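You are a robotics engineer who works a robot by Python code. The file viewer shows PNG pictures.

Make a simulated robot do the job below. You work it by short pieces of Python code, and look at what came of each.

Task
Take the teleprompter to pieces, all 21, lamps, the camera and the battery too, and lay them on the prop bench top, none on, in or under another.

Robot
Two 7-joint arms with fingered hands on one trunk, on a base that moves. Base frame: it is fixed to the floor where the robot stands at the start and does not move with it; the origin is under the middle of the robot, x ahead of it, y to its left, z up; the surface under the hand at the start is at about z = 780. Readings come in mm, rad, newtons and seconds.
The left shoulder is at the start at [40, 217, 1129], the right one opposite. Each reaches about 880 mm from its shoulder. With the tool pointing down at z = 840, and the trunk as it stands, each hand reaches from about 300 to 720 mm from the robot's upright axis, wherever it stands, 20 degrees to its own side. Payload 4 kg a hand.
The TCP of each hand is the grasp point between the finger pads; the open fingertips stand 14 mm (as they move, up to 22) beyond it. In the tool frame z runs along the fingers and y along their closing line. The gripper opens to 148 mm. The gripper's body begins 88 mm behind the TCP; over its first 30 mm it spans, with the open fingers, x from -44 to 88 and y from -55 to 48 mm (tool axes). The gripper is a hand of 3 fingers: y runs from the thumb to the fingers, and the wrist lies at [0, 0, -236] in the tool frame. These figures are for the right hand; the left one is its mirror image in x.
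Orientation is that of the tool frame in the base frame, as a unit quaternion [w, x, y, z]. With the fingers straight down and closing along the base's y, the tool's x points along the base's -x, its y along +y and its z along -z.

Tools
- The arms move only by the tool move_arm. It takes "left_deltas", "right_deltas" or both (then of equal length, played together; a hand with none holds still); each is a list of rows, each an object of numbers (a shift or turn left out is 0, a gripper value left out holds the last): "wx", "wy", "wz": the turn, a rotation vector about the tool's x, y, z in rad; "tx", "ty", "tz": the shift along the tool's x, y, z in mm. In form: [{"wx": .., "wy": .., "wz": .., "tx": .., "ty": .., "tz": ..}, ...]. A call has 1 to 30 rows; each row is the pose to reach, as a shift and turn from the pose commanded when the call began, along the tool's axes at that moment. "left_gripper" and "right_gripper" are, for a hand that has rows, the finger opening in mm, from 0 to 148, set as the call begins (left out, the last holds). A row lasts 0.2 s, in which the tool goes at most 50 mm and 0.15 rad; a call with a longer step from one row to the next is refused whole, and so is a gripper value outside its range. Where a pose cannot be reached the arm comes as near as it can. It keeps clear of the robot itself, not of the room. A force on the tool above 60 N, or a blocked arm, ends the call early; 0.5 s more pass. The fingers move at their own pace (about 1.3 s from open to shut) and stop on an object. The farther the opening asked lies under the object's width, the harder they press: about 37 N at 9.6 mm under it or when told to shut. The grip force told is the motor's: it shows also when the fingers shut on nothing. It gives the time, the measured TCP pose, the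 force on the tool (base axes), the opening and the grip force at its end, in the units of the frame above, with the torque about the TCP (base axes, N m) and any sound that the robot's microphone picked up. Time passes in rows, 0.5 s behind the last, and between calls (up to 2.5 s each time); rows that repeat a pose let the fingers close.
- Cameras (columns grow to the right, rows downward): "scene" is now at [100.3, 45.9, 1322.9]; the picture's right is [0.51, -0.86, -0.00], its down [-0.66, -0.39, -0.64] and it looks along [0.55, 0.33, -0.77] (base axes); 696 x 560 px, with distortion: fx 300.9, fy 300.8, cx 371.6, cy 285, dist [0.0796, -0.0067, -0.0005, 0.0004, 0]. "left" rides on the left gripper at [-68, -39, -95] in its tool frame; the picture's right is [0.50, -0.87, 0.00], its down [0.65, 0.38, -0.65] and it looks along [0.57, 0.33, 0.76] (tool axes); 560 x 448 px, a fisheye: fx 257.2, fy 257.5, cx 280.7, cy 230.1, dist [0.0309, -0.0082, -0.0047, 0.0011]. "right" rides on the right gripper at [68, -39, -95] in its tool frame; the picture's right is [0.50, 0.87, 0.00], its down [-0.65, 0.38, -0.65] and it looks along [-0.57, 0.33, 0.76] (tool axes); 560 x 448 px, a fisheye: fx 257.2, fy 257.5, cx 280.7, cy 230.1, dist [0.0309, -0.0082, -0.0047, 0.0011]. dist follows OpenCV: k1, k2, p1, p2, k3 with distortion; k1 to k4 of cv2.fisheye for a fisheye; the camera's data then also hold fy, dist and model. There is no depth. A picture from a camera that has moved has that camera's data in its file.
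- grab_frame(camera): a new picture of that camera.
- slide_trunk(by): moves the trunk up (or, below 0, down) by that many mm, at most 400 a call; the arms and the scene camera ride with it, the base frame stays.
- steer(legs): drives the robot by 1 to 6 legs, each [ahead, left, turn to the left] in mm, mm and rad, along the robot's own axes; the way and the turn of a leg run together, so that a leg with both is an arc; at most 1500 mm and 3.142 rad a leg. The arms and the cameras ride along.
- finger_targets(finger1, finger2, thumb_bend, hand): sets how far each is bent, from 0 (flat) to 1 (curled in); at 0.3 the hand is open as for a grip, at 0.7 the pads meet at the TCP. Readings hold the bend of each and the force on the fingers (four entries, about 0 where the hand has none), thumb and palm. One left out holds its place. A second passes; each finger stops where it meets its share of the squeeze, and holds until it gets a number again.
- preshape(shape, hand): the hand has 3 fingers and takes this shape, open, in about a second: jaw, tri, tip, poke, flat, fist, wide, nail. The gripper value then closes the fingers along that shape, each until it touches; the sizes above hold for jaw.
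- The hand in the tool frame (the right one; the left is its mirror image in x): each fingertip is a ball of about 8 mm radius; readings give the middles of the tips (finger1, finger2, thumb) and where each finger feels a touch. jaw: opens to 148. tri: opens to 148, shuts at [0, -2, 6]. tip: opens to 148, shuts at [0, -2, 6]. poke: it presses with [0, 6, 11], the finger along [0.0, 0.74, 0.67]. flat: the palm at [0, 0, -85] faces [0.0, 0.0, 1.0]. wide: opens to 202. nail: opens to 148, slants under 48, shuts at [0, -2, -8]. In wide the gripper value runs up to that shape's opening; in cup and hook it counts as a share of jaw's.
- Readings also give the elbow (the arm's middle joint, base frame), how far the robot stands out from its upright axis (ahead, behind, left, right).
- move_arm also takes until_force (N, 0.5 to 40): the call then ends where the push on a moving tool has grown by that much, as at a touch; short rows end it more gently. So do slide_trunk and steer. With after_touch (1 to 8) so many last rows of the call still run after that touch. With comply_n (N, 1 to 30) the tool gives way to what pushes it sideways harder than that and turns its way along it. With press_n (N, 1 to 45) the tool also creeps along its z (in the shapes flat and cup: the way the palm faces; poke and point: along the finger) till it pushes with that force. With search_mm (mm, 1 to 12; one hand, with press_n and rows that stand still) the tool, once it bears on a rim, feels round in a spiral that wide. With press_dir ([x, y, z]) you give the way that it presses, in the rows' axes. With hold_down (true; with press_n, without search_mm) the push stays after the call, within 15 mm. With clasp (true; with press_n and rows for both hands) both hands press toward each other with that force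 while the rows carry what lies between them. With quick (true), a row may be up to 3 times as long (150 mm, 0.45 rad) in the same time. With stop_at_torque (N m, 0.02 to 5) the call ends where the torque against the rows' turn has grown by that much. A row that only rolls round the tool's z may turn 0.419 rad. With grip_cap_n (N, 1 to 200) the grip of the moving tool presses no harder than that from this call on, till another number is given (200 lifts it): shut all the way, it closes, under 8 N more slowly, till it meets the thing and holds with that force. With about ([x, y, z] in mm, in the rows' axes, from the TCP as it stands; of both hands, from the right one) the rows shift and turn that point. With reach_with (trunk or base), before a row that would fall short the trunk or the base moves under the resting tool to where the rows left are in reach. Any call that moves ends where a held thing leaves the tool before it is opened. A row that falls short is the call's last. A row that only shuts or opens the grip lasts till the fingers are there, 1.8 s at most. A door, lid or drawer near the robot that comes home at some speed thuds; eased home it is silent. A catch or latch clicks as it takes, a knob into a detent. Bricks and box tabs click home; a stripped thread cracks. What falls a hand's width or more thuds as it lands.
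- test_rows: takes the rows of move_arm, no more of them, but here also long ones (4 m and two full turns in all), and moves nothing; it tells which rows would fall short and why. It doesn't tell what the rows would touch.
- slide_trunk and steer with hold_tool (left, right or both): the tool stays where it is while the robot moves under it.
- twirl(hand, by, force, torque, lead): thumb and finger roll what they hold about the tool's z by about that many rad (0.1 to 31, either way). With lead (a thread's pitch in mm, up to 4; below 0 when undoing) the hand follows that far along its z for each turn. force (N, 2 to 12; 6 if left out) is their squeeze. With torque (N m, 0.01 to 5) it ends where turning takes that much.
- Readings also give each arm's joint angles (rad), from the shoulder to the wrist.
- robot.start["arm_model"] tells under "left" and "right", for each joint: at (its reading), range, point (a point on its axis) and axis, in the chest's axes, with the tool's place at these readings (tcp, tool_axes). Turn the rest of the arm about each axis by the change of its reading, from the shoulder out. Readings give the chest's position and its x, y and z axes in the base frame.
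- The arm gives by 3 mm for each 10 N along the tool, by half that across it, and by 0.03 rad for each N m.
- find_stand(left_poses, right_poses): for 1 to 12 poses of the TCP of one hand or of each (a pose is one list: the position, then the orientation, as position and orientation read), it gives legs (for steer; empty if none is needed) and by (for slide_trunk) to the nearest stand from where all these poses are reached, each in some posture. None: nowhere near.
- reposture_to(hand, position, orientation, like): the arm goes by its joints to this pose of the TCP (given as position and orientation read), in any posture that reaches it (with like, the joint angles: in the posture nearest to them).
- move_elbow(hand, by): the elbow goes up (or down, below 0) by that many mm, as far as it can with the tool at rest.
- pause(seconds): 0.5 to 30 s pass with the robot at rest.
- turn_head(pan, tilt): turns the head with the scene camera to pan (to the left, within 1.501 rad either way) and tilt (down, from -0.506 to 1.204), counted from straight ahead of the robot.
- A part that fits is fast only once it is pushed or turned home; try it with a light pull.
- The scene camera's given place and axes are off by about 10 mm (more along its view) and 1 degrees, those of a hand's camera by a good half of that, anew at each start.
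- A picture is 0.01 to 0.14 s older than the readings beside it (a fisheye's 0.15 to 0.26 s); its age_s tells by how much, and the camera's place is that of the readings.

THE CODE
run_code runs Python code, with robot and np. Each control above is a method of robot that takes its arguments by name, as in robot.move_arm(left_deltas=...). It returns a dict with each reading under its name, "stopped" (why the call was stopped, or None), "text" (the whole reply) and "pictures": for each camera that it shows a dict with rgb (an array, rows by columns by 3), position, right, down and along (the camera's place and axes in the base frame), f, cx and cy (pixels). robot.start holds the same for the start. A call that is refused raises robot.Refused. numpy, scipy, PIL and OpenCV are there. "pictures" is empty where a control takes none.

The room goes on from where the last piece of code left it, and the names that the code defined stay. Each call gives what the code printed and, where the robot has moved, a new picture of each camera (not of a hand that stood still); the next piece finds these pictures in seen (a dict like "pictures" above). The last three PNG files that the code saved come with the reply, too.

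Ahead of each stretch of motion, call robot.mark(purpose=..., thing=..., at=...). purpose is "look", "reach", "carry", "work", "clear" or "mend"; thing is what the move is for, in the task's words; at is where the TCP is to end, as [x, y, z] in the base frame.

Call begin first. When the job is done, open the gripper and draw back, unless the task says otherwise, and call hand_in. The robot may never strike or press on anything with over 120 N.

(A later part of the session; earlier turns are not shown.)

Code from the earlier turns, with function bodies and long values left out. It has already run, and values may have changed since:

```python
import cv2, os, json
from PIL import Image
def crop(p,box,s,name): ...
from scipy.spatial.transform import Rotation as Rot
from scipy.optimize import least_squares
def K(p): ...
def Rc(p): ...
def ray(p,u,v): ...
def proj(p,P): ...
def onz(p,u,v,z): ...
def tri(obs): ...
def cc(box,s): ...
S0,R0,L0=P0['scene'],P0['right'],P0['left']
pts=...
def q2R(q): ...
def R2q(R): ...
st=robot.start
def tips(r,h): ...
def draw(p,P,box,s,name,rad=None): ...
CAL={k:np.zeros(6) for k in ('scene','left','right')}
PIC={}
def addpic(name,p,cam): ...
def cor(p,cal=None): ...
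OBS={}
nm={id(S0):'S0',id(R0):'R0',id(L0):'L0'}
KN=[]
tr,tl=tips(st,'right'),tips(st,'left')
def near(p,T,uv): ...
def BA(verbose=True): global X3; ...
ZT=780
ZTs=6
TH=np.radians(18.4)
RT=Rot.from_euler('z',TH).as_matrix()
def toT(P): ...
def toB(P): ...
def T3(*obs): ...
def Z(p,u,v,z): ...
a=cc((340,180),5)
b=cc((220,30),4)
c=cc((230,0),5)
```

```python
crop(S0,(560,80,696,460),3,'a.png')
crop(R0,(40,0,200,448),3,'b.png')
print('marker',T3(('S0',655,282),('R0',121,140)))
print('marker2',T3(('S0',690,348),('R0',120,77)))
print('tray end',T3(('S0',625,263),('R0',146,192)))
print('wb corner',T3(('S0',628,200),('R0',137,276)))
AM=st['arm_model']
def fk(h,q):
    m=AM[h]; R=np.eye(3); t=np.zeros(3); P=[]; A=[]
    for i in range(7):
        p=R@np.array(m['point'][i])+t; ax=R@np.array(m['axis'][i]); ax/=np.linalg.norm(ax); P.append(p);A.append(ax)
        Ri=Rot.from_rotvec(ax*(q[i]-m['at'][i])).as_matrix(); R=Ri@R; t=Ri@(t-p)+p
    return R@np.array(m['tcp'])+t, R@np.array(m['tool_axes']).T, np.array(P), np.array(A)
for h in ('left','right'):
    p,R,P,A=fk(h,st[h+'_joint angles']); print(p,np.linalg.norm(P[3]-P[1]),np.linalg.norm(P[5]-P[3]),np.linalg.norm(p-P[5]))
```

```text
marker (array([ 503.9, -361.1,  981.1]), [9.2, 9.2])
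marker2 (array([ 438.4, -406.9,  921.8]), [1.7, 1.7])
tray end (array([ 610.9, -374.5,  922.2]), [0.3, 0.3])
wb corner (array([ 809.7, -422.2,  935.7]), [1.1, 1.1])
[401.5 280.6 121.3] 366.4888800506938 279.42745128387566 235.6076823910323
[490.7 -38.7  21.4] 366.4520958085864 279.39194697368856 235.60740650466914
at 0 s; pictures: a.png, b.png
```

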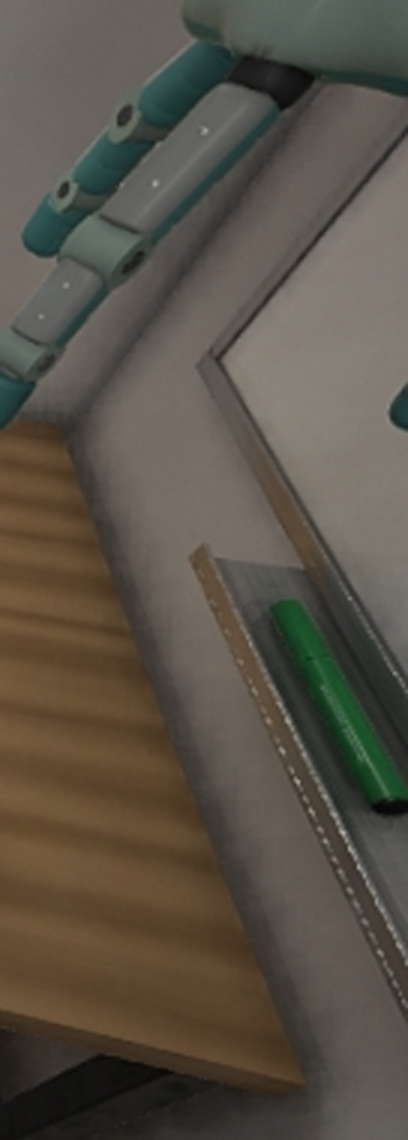

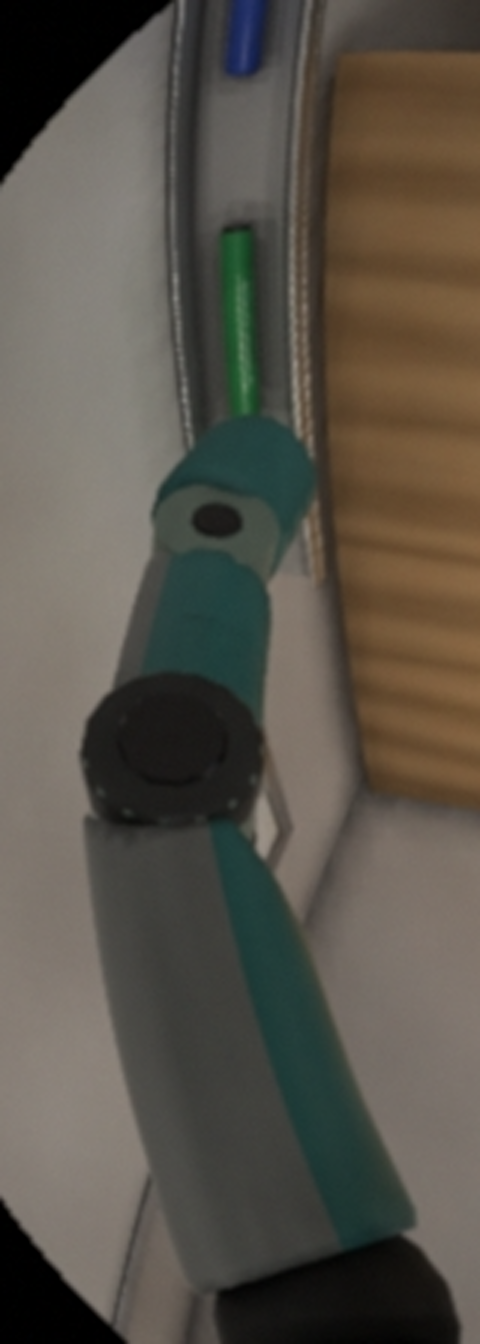

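```python
crop(L0,(300,20,560,330),4,'a.png')
crop(R0,(200,0,560,140),3,'b.png')
def ony(p,u,v,y):
    o,d=ray(cor(p),u,v); return o+d*(y-o[1])/d[1]
for uv in [(368,88),(395,60),(380,120),(400,170),(420,230),(420,70),(470,90),(325,125)]:
    print(uv,ony('L0',*uv,60),ony('L0',*uv,0),ony('L0',*uv,-60))
for uv in [(360,383),(330,388),(420,402),(300,410)]:
    o,d=ray(cor('S0'),*uv); print(uv,[o+d*(z-o[2])/d[2] for z in (1000,900,780)])
```

```text
(368, 88) [222.8  60.  453.8] [143.4  -0.  172.3] [  64.   -60.  -109.2]
(395, 60) [357.5  60.  814.1] [320.8   0.  646.8] [284.1 -60.  479.4]
(380, 120) [ 91.3  60.  444.2] [-29.7   0.  159.6] [-150.7  -60.  -125. ]
(400, 170) [-106.1   60.   502.2] [-289.7    0.   236. ] [-473.2  -60.   -30.2]
(420, 230) [-363.7   60.   592.1] [-628.9    0.   354.4] [-894.1  -60.   116.7]
(420, 70) [349.5  60.  918.3] [310.2   0.  783.9] [271.  -60.  649.5]
(470, 90) [ 345.3   60.  1057.3] [304.8  -0.  967. ] [264.2 -60.  876.6]
(325, 125) [16332.8    60.  46985. ] [21357.2     0.  61445. ] [26381.6   -60.  75905. ]
(360, 383) [array([ 210.2,  115.1, 1000. ]), array([244.3, 138.7, 900. ]), array([285.1, 167.1, 780. ])]
(330, 388) [array([ 187.7,  141.2, 1000. ]), array([215.1, 172.5, 900. ]), array([248., 210., 780.])]
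(420, 402) [array([ 227.1,   47.1, 1000. ]), array([266.1,  50.7, 900. ]), array([312.9,  55. , 780. ])]
(300, 410) [array([ 151.9,  154.7, 1000. ]), array([168.8, 189.9, 900. ]), array([189.1, 232.2, 780. ])]
at 0 s; pictures: a.png, b.png
```

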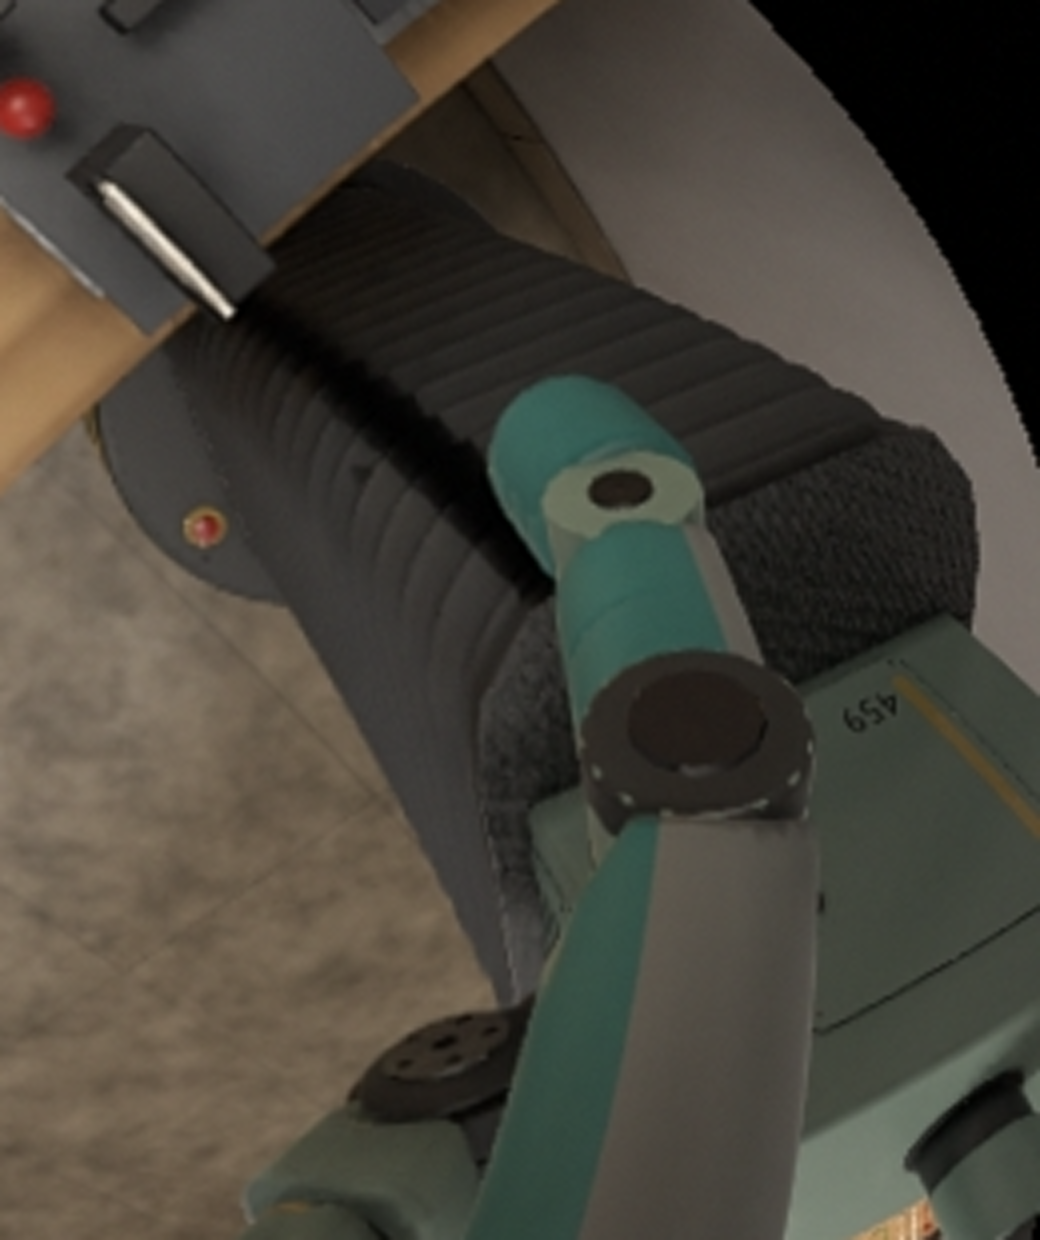

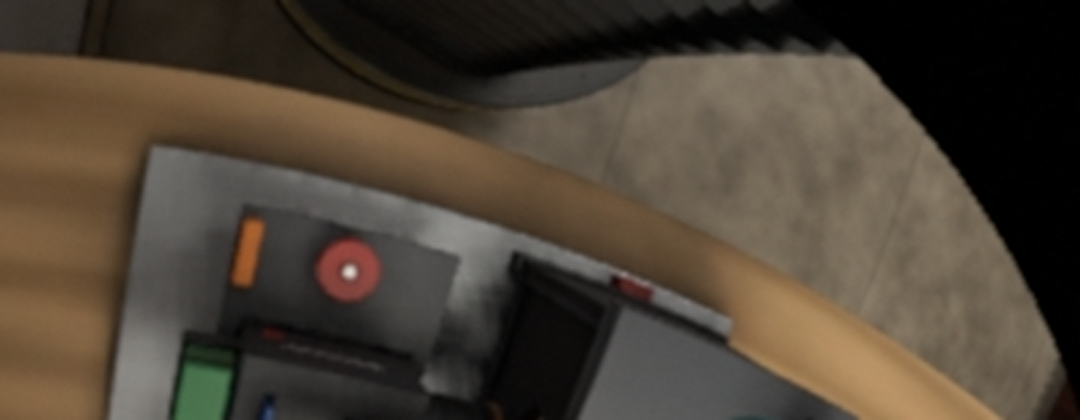

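```python
LAST=dict(st)
def upd(r):
    global LAST
    LAST=r; return r
def pose(h):
    return toT(LAST[h+'_position']), RT.T@q2R(LAST[h+'_orientation'])
def rep(h,r=None):
    r=r or LAST; p,R=pose(h)
    print(h,'p',p,'z',np.round(R[:,2],3).tolist(),'y',np.round(R[:,1],3).tolist(),'F',toT(r[h+'_force']),'open',r[h+'_opening'],'grip',r[h+'_gripper_force'],'stop',r['stopped'])
    print('   elbow',toT(r[h+'_elbow']),'q',r[h+'_joint angles'],'ff',r[h+'_finger forces'],'t',r['time_s'])
    for l in r['text'].split('\n'):
        if any(w in l.lower() for w in ('sound','heard','click','thud','short','left the','slip','touch')): print('   >>',l)
d=toB([35,170,0])[:2]-np.array(st['robot x, y, heading'][:2]); th=TH-0.001
al=Rot.from_euler('z',-th/2).as_matrix()[:2,:2]@d/(2*np.sin(th/2)/th)
robot.mark(purpose='reach',thing='teleprompter',at=toB([457,453,1245]).tolist())
r=upd(robot.steer(legs=[[float(al[0]),float(al[1]),float(th)]]))
print(r['text'])
robot.mark(purpose='look',thing='teleprompter and bench top',at=r['left_position'])
r=upd(robot.turn_head(pan=-0.1,tilt=0.80))
print(toT(r['robot x, y, heading'][:2]+[0]),r['robot x, y, heading'])
rep('left');rep('right')
```

```text
time_s: 2.4
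left_position: [282.9, 567.0, 1245.8]
left_orientation: [0.0, -0.157, 0.988, -0.001]
left_force: [0.9, 0.1, 0.0]
left_torque: [0.0, 0.01, -0.02]
left_opening: 147.8
left_gripper_force: 0.1
left_shape: jaw
left_bend: [0.3, 0.3, 0.3]
left_finger forces: [0.1, 0.0, 0.0, 0.1, 0.0, 0.0]
left_fingertips: [[-71.1, 41.3, 5.5], [71.0, 40.8, 6.0], [-0.3, -81.7, 6.0]]
left_joint angles: [2.531, 0.742, -1.894, 1.508, -1.925, 2.562, -1.817]
left_elbow: [46.1, 658.2, 1358.7]
right_position: [467.0, 292.3, 1144.8]
right_orientation: [0.0, -0.157, 0.988, 0.001]
right_force: [0.0, 0.8, 0.7]
right_torque: [-0.03, 0.04, 0.0]
right_opening: 147.8
right_gripper_force: 0.0
right_shape: jaw
right_bend: [0.3, 0.3, 0.3]
right_finger forces: [0.0, 0.1, 0.0, 0.0, 0.0, 0.0]
right_fingertips: [[71.9, 40.8, 6.2], [-71.0, 41.5, 6.3], [0.5, -82.2, 5.6]]
right_joint angles: [1.918, 0.199, -1.276, 1.3, -2.428, 2.656, 1.667]
right_elbow: [419.8, 42.9, 1261.4]
trunk travel left (down, up): [-299.0, 206.0]
robot x, y, heading: [-19.1, 171.2, 0.315]
stands out: [583.0, 276.0, 519.0, 335.0]
chest position: [-15.9, 173.7, 1127.9]
chest axes: [[0.9504, 0.3109, -0.0044], [-0.3109, 0.9504, -0.0003], [0.0041, 0.0016, 1.0]]
head pan, tilt: [0.538, 0.873]
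[ 35.9 168.5   0. ] [-19.1, 171.2, 0.315]
left p [ 449.2  452.  1244.1] z [-0.001, -0.004, -1.0] y [0.004, 1.0, -0.004] F [-0.3  0.1 -0.5] open 147.8 grip 0.1 stop None
   elbow [ 251.5  610.  1358.7] q [2.531, 0.742, -1.894, 1.508, -1.925, 2.562, -1.817] ff [0.0, 0.0, 0.0, 0.0, 0.0, 0.0] t 3.8
right p [ 534.4  132.1 1144.8] z [0.0, 0.0, -1.0] y [0.006, 1.0, 0.0] F [ 0.6  0.3 -0.4] open 147.8 grip 0.0 stop None
   elbow [ 411.9  -91.8 1261.4] q [1.918, 0.197, -1.276, 1.299, -2.428, 2.656, 1.667] ff [0.0, 0.0, 0.1, 0.1, 0.0, 0.0] t 3.8
at 4 s; pictures: scene, right, left
```

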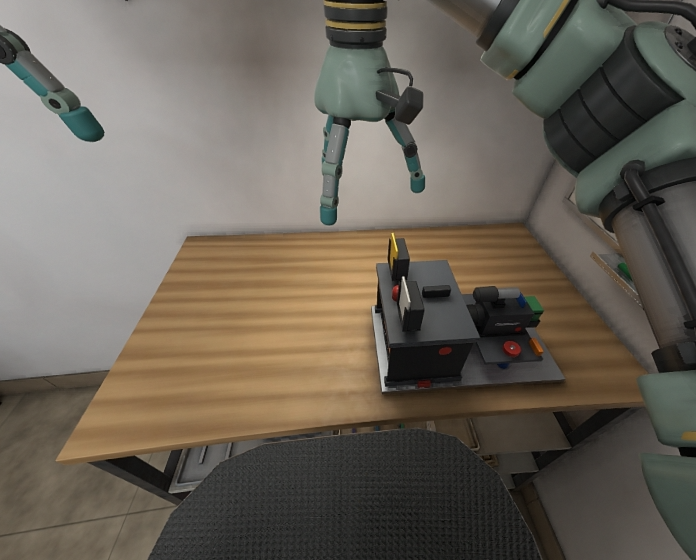

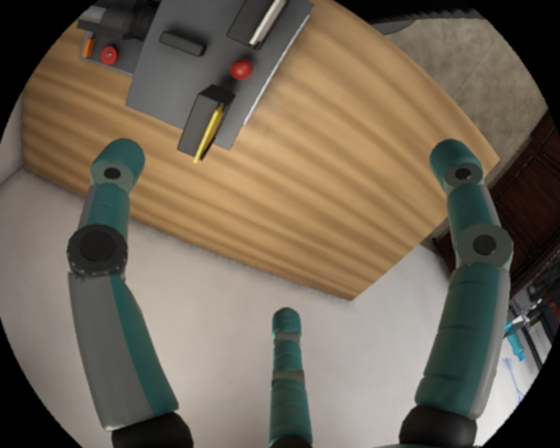

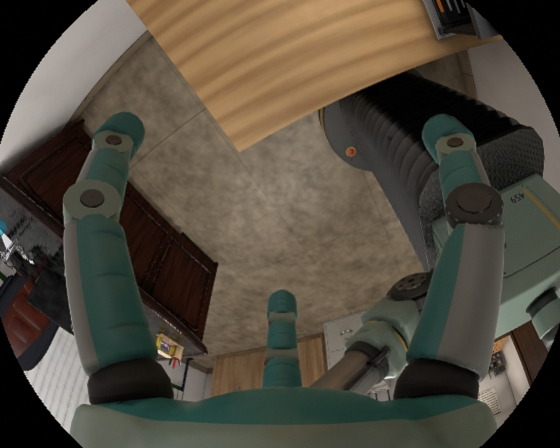

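```python
for k,n in (('scene','S1'),('right','R1'),('left','L1')): addpic(n,seen[k],k)
def view(p,box,s,name,P=None,gam=1.0,lines=None,grid=False):
    if isinstance(p,str): p=PIC[p]
    x0,y0,x1,y1=box
    im=cv2.resize(np.ascontiguousarray(p['rgb'][y0:y1,x0:x1]),None,fx=s,fy=s,interpolation=cv2.INTER_CUBIC)
    if gam!=1: im=(255*(im/255.)**gam).astype(np.uint8)
    q=cor(p)
    if P is not None:
        for u,v in proj(q,toB(np.array(P,float))):
            cv2.circle(im,(int((u-x0+.5)*s),int((v-y0+.5)*s)),3,(255,0,255),-1)
    if lines is not None:
        for A,B in lines:
            uv=proj(q,toB(np.linspace(A,B,12)))
            cv2.polylines(im,[np.int32((uv-[x0,y0]+.5)*s)],False,(0,255,255),1)
    Image.fromarray(im).save(name)
    return cc(box,s)
PP=[toT(v) for v in X3.values()]
a=view('S1',(360,220,580,400),6,'a.png',PP,0.7)
b=view('R1',(70,0,330,175),5,'b.png',PP,0.7)
c=view('L1',(400,0,520,60),8,'c.png',PP,0.6)
```

```text
at 4 s; pictures: a.png, b.png, c.png
```

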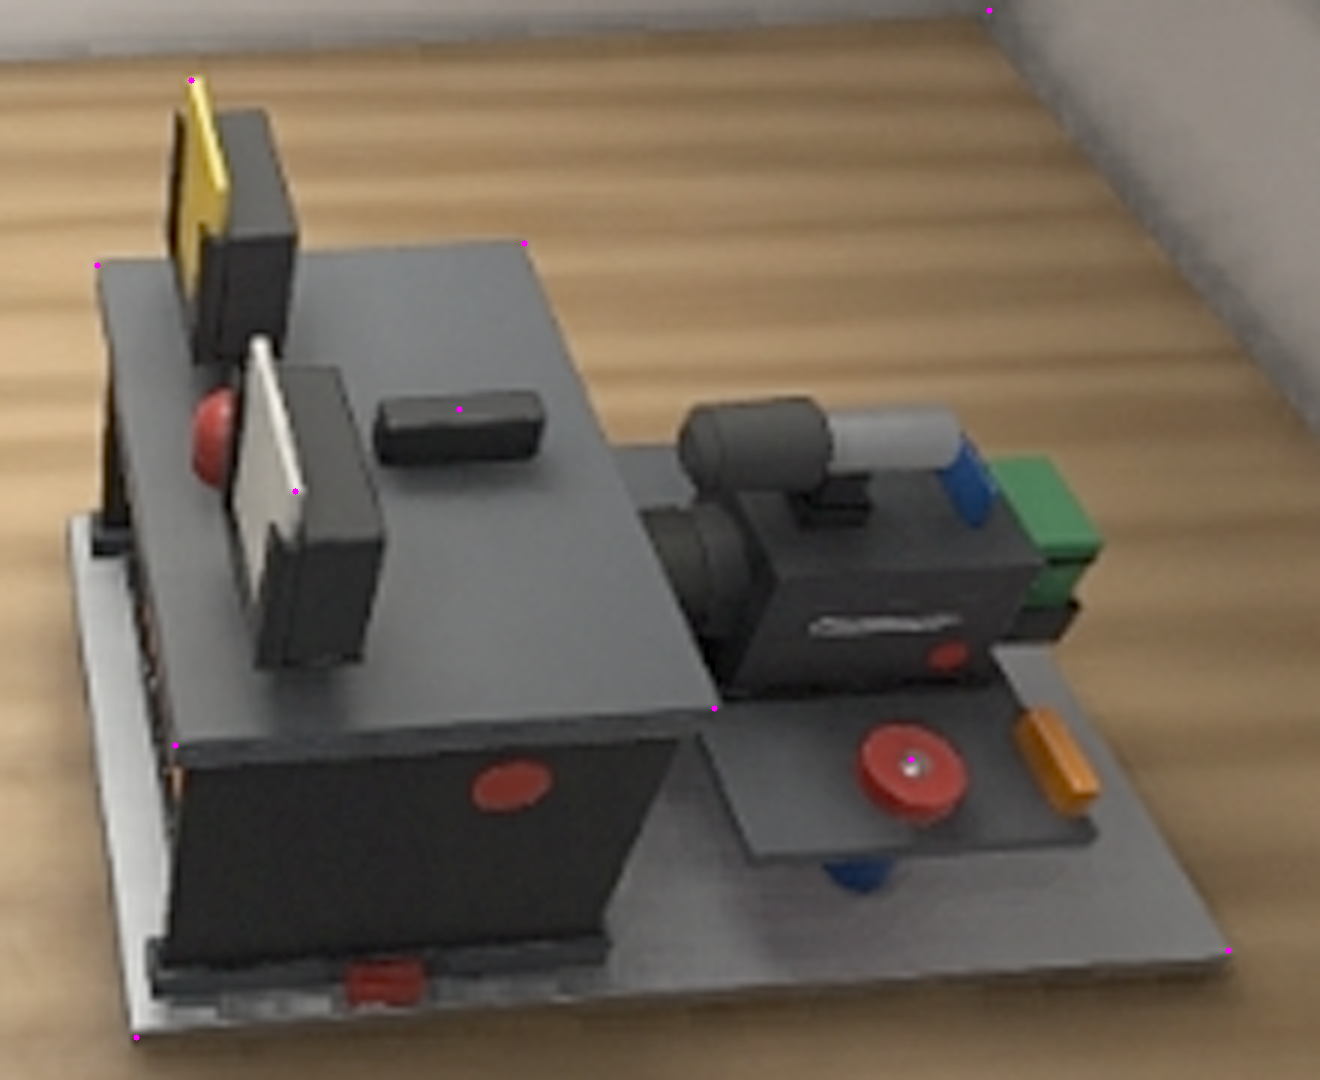

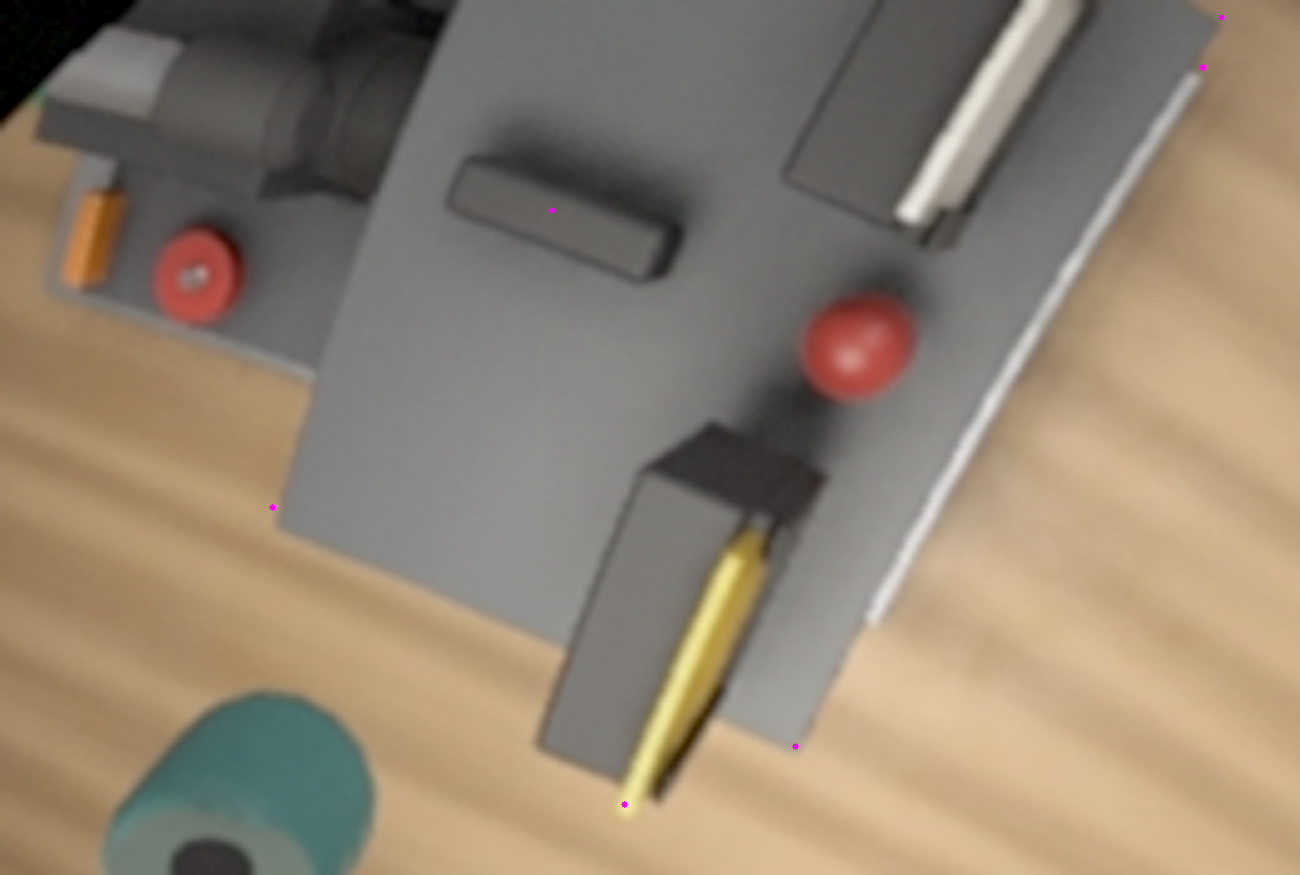

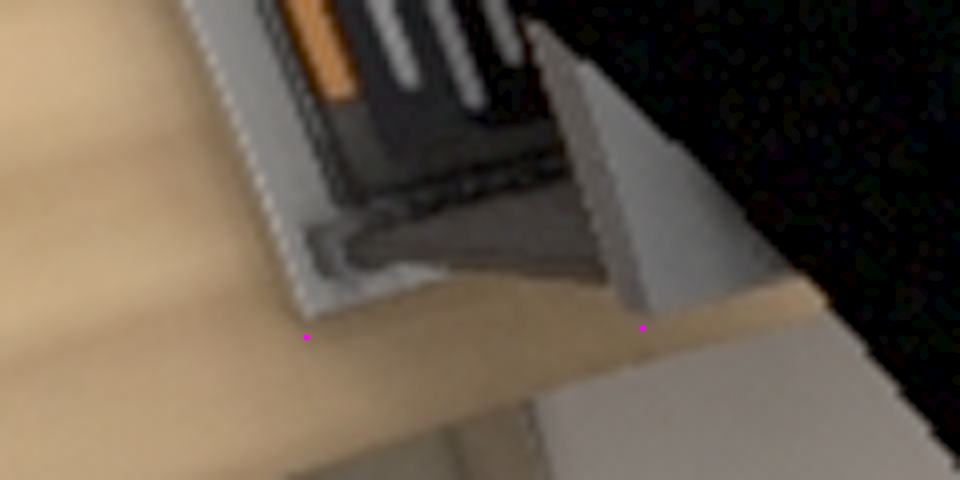

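```python
def ob(n,*o):
    OBS.setdefault(n,[]); OBS[n]+=list(o)
ob('yel far',('S1',*a(197,78)),('R1',*b(626,815)))
ob('white near',('S1',*a(299,488)))
ob('lid far left',('S1',*a(99,262)),('R1',*b(795,752)))
ob('lid far right',('S1',*a(525,242)),('R1',*b(275,525)))
ob('lid near right',('S1',*a(718,707)))
ob('lid near left',('S1',*a(178,745)),('R1',*b(1222,22)),('L1',*c(652,315)))
ob('base near left',('S1',*a(135,1030)),('L1',*c(308,317)))
ob('base near right',('S1',*a(1230,955)))
ob('nut near',('S1',*a(914,763)))
ob('handle',('S1',*a(461,407)),('R1',*b(558,218)))
a0=cc((340,180),5); b0=cc((220,30),4); c0=cc((230,0),5)
ob('nut far',('R0',*b0(299,568)),('R1',*b(192,277)))
ob('yel near',('S0',*a0(241,165)),('L0',*c0(298,160)),('S1',*a(220,190)),('R1',*b(735,556)))
ob('white far',('S0',*a0(202,282)),('L0',*c0(480,332)),('S1',*a(258,340)),('R1',*b(908,218)))
ob('lampF nb',('S0',*a0(302,213)),('L0',*c0(370,103)),('S1',*a(297,233)),('R1',*b(642,470)))
ob('lampF fb',('S0',*a0(326,120)),('R0',*b0(825,926)),('S1',*a(263,110)),('R1',*b(538,745)))
ob('lampN nb',('S0',*a0(240,447)),('L0',*c0(693,430)),('S1',*a(383,537)))
ob('lampN fb',('S0',*a0(269,318)),('L0',*c0(535,262)),('S1',*a(336,367)),('R1',*b(783,180)))
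ob('tally',('L0',*c0(378,236)),('R1',*b(858,347)))
ob('T near left',('L0',208,238),('L1',240,152),('S1',56,459))
ob('T far left',('S1',187,236),('R1',354,300))
BA(False)
for k,v in X3.items(): print(k,toT(v),[round(float(np.linalg.norm(proj(cor(p),v)[0]-[u,w])),1) for p,u,w in OBS[k]])
```

```text
scene [-1.  -0.6  0.7] [  3.8  -0.3 -20.2]
left [-0.2  0.5  0.7] [-0.5  7.   1.8]
right [-0.2  0.1 -0.2] [-2.4 -7.8  4.3]
nut near [ 437.2 -147.9  852. ] [0.3, 0.3, 0.4, 0.5]
lid near right [407.3 -51.3 934.7] [0.7, 0.1, 0.4, 0.5]
lid far right [601.9 -52.6 936.3] [0.1, 0.6, 0.6, 0.5]
lid near left [407.6  96.6 935.5] [0.6, 0.2, 0.3, 0.3, 0.3, 1.1]
lid far left [603.7  95.6 936. ] [0.3, 0.3, 0.2, 0.3]
base near right [ 397.2 -255.7  790.3] [0.5, 0.2, 0.3]
base near left [397.8 103.  790.2] [0.7, 0.4, 0.6, 0.8]
handle [505.5  -2.3 955.4] [1.2, 1.2, 0.4, 0.6, 0.8]
yel far [ 590.    70.1 1020.6] [0.2, 0.3, 0.2, 0.5, 0.1]
white near [ 420.5   70.3 1020.7] [0.8, 0.7, 0.6, 0.3]
T far left [949.4 624.1 779.4] [0.5, 0.6, 0.4, 3.0]
T far right [ 949.6 -442.1  780. ] [0.2, 0.2]
T near right [ 352.2 -433.   778.8] [0.3, 0.5]
nut far [ 573.9 -148.9  851.3] [0.8, 0.6]
yel near [ 535.5   70.1 1020.8] [0.5, 0.6, 0.4, 0.5]
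white far [ 474.7   70.4 1018. ] [0.3, 1.0, 0.5, 0.6]
lampF nb [ 533.2   46.9 1005.6] [0.5, 0.4, 0.3, 0.3]
lampF fb [ 591.9   47.2 1006.1] [0.7, 0.3, 0.1, 0.2]
lampN nb [ 417.3   47.4 1004. ] [0.6, 0.2, 0.3]
lampN fb [ 477.4   47.7 1004.7] [0.3, 0.4, 0.3, 0.4]
tally [505.3  67.9 954.8] [0.2, 0.1]
T near left [353.4 624.2 781.1] [0.2, 0.4, 0.3]
at 4 s; pictures: none, as the robot has not moved
```

```python
from scipy.spatial.transform import Slerp
from scipy.ndimage import gaussian_filter1d
def ori(yaw=0,tx=0,ty=0):
    # tool down, y along +Y' at yaw 0; then tilt about tool x, tool y (degrees)
    R0=np.array([[-1,0,0],[0,1,0],[0,0,-1.]])
    return Rot.from_euler('z',yaw,degrees=True).as_matrix()@R0@Rot.from_euler('x',tx,degrees=True).as_matrix()@Rot.from_euler('y',ty,degrees=True).as_matrix()
def dense(h,wps,v,w,blend,start=None):
    p,R=start or pose(h); Ps=[p];Rs=[R];T=[0.]
    for wp in wps:
        q=np.array(wp[0],float); S=wp[1] if len(wp)>1 and wp[1] is not None else Rs[-1]
        vv=wp[2] if len(wp)>2 else v
        ang=Rot.from_matrix(Rs[-1].T@S).magnitude()
        T.append(T[-1]+max(np.linalg.norm(q-Ps[-1])/vv,ang/w,1e-3)); Ps.append(q);Rs.append(S)
    T=np.array(T); dt=0.02; pad=3*blend
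    t=np.arange(-pad,T[-1]+pad+dt,dt); tc=np.clip(t,0,T[-1])
    P=np.stack([np.interp(tc,T,np.array(Ps)[:,i]) for i in range(3)],1)
    Q=Slerp(T,Rot.from_matrix(Rs))(tc).as_quat()
    for i in range(1,len(Q)):
        if Q[i]@Q[i-1]<0: Q[i]*=-1
    if blend>0:
        P=gaussian_filter1d(P,blend/dt,axis=0,mode='nearest',truncate=2.5); Q=gaussian_filter1d(Q,blend/dt,axis=0,mode='nearest',truncate=2.5)
        k=int(1.5*blend/dt); P=P[k:len(P)-k].copy();Q=Q[k:len(Q)-k].copy()
    P[-1]=Ps[-1]; Q[-1]=Rot.from_matrix(Rs[-1]).as_quat()
    return P,Q,len(P)*dt
def rows_of(h,P,Q,start=None):
    p,R=start or pose(h); out=[]
    for x,q in zip(P,Q):
        t=R.T@(x-p); wv=Rot.from_matrix(R.T@Rot.from_quat(q).as_matrix()).as_rotvec()
        out.append(dict(tx=float(t[0]),ty=float(t[1]),tz=float(t[2]),wx=float(wv[0]),wy=float(wv[1]),wz=float(wv[2])))
    return out
def plan(moves,v=43,w=0.135,blend=0.7,nmin=1):
    D={h:dense(h,wps,v,w,blend) for h,wps in moves.items()}
    n=max(nmin,int(np.ceil(max(d[2] for d in D.values()))))
    out={}
    for h,(P,Q,T) in D.items():
        i=np.round(np.arange(1,n+1)/n*(len(P)-1)).astype(int); out[h]=(P[i],Q[i])
    return out,n
def test(**moves):
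    pl,n=plan(moves); i=np.unique(np.round(np.linspace(0,n-1,min(n,30))).astype(int))
    r=robot.test_rows(**{h+'_deltas':rows_of(h,P[i],Q[i]) for h,(P,Q) in pl.items()}); print(n,'rows:',r['text']); return r
def go(left=None,right=None,lg=None,rg=None,v=43,w=0.135,blend=0.7,nmin=1,quiet=False,**kw):
    moves={h:m for h,m in (('left',left),('right',right)) if m is not None}
    pl,n=plan(moves,v,w,blend,nmin)
    nc=int(np.ceil(n/30)); edges=np.round(np.linspace(0,n,nc+1)).astype(int)
    for s,e in zip(edges[:-1],edges[1:]):
        args={h+'_deltas':rows_of(h,P[s:e],Q[s:e]) for h,(P,Q) in pl.items()}
        if lg is not None and s==0: args['left_gripper']=float(lg)
        if rg is not None and s==0: args['right_gripper']=float(rg)
        r=upd(robot.move_arm(**args,**kw))
        if r['stopped']: break
    if not quiet or r['stopped']:
        for h in moves: rep(h)
    return r
def mark(p,t,at): robot.mark(purpose=p,thing=t,at=toB(at).tolist())
L=[((447.6,150,1130),ori(0)),((447.6,73.5,1055),ori(0))]
Rr=[((515,-90,1100),ori(75)),((505,-125,995),ori(90))]
r=test(left=L,right=Rr)
```

```text
15 rows: every row is in reach
left fingertips at the last pose, as now bent (base frame): [[454.0, 270.0, 1050.0], [319.0, 225.0, 1050.0], [425.0, 130.0, 1049.0]]
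right fingertips at the last pose, as now bent (base frame): [[501.0, -42.0, 990.0], [456.0, 93.0, 990.0], [595.0, 65.0, 989.0]]
at 4 s; pictures: scene
```

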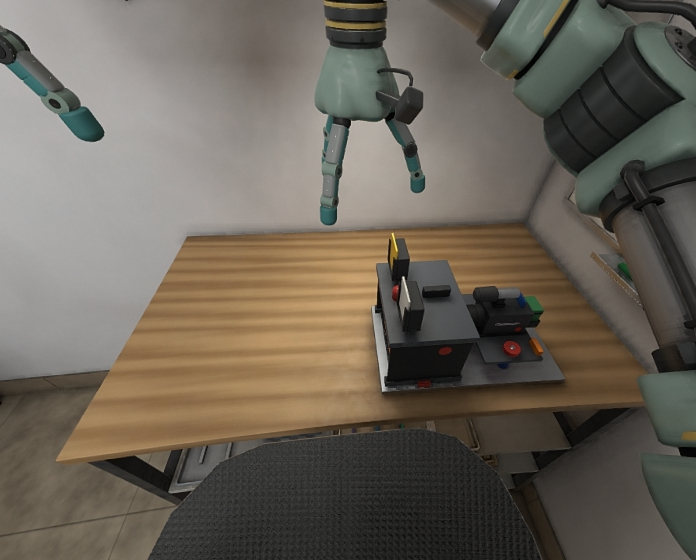

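```python
mark('reach','white lamp gel and microphone',L[-1][0])
r=go(left=L,right=Rr,lg=36,rg=60)
print(r['text'])
```

```text
left p [ 445.1   72.5 1055.7] z [-0.0, -0.002, -1.0] y [0.004, 1.0, -0.002] F [ 0.5  0.  -0.1] open 35.5 grip 0.1 stop None
   elbow [ 414.8  351.6 1249.8] q [1.908, -0.012, -1.454, 1.539, -1.941, 2.077, -0.682] ff [0.0, 0.0, 0.0, 0.1, 0.0, 0.0] t 8.2
right p [ 504.9 -124.9  996.4] z [-0.001, 0.004, -1.0] y [-1.0, 0.0, 0.001] F [-0.2 -1.7  0.9] open 59.5 grip 0.0 stop None
   elbow [ 307.2 -321.7 1195.8] q [1.854, 0.927, -1.618, 1.824, -2.077, 2.096, 0.187] ff [0.1, 0.1, 0.0, 0.0, 0.0, 0.1] t 8.2
time_s: 8.2
left_position: [399.5, 209.3, 1055.7]
left_orientation: [0.0, -0.158, 0.988, -0.001]
left_force: [0.5, 0.2, -0.1]
left_torque: [-0.01, -0.02, 0.01]
left_opening: 35.5
left_gripper_force: 0.1
left_shape: jaw
left_bend: [0.6, 0.6, 0.6]
left_finger forces: [0.0, 0.0, 0.0, 0.1, 0.0, 0.0]
left_fingertips: [[-22.5, 12.2, 6.5], [23.1, 12.1, 6.1], [-0.3, -26.2, 6.0]]
left_joint angles: [1.908, -0.012, -1.454, 1.539, -1.941, 2.077, -0.682]
left_elbow: [282.6, 464.6, 1249.8]
right_position: [518.5, 40.8, 996.4]
right_orientation: [-0.001, 0.811, -0.585, -0.002]
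right_force: [0.4, -1.7, 0.9]
right_torque: [0.04, -0.01, -0.02]
right_opening: 59.5
right_gripper_force: 0.0
right_shape: jaw
right_bend: [0.54, 0.54, 0.54]
right_finger forces: [0.1, 0.1, 0.0, 0.0, 0.0, 0.1]
right_fingertips: [[31.9, 19.1, 5.5], [-33.2, 19.6, 6.0], [-0.2, -38.1, 6.5]]
right_joint angles: [1.854, 0.927, -1.618, 1.824, -2.077, 2.096, 0.187]
right_elbow: [393.0, -208.3, 1195.8]
left joints allow a turn about the tool's z of: [2.269, -4.189]
right joints allow a turn about the tool's z of: [3.316, -3.316]
trunk travel left (down, up): [-299.0, 206.0]
robot x, y, heading: [-19.1, 171.2, 0.315]
stands out: [546.0, 276.0, 276.0, 561.0]
chest position: [-15.3, 171.8, 1126.9]
chest axes: [[0.9504, 0.3111, -0.0045], [-0.3111, 0.9504, 0.0018], [0.0048, -0.0003, 1.0]]
head pan, tilt: [-0.099, 0.798]
at 8 s; pictures: scene, right, left
```

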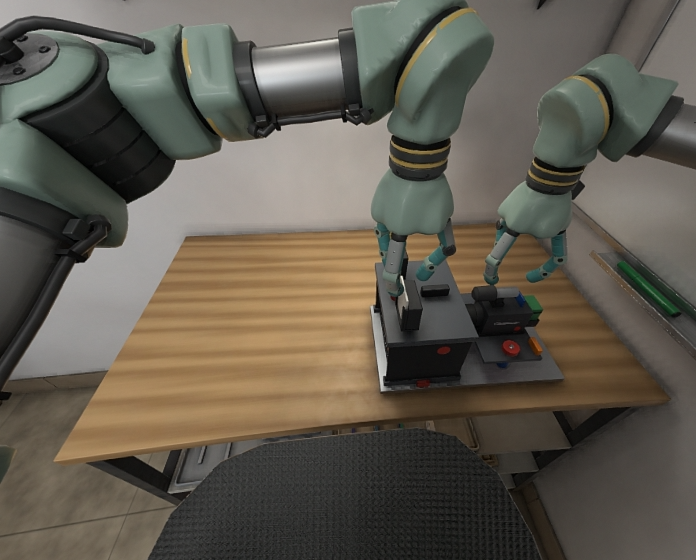

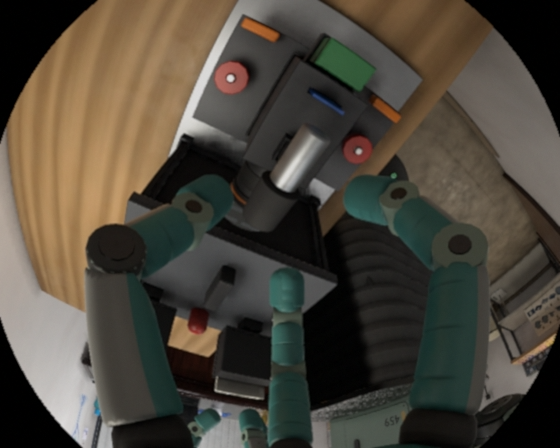

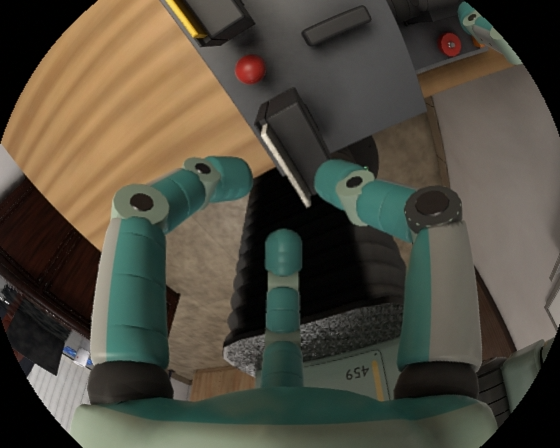

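```python
NP=[1]
def keep():
    NP[0]+=1
    for k in seen: addpic(k[0].upper()+str(NP[0]),seen[k],k)
    print('pics',NP[0],list(seen))
keep()
PP=[toT(v) for v in X3.values()]
a=view('R2',(160,0,430,250),5,'a.png',PP,0.65)
b=view('R2',(110,180,350,420),5,'b.png',PP,0.6)
c=view('L2',(150,0,480,220),4,'c.png',PP,0.65)
```

```text
pics 2 ['scene', 'right', 'left']
at 8 s; pictures: a.png, b.png, c.png
```

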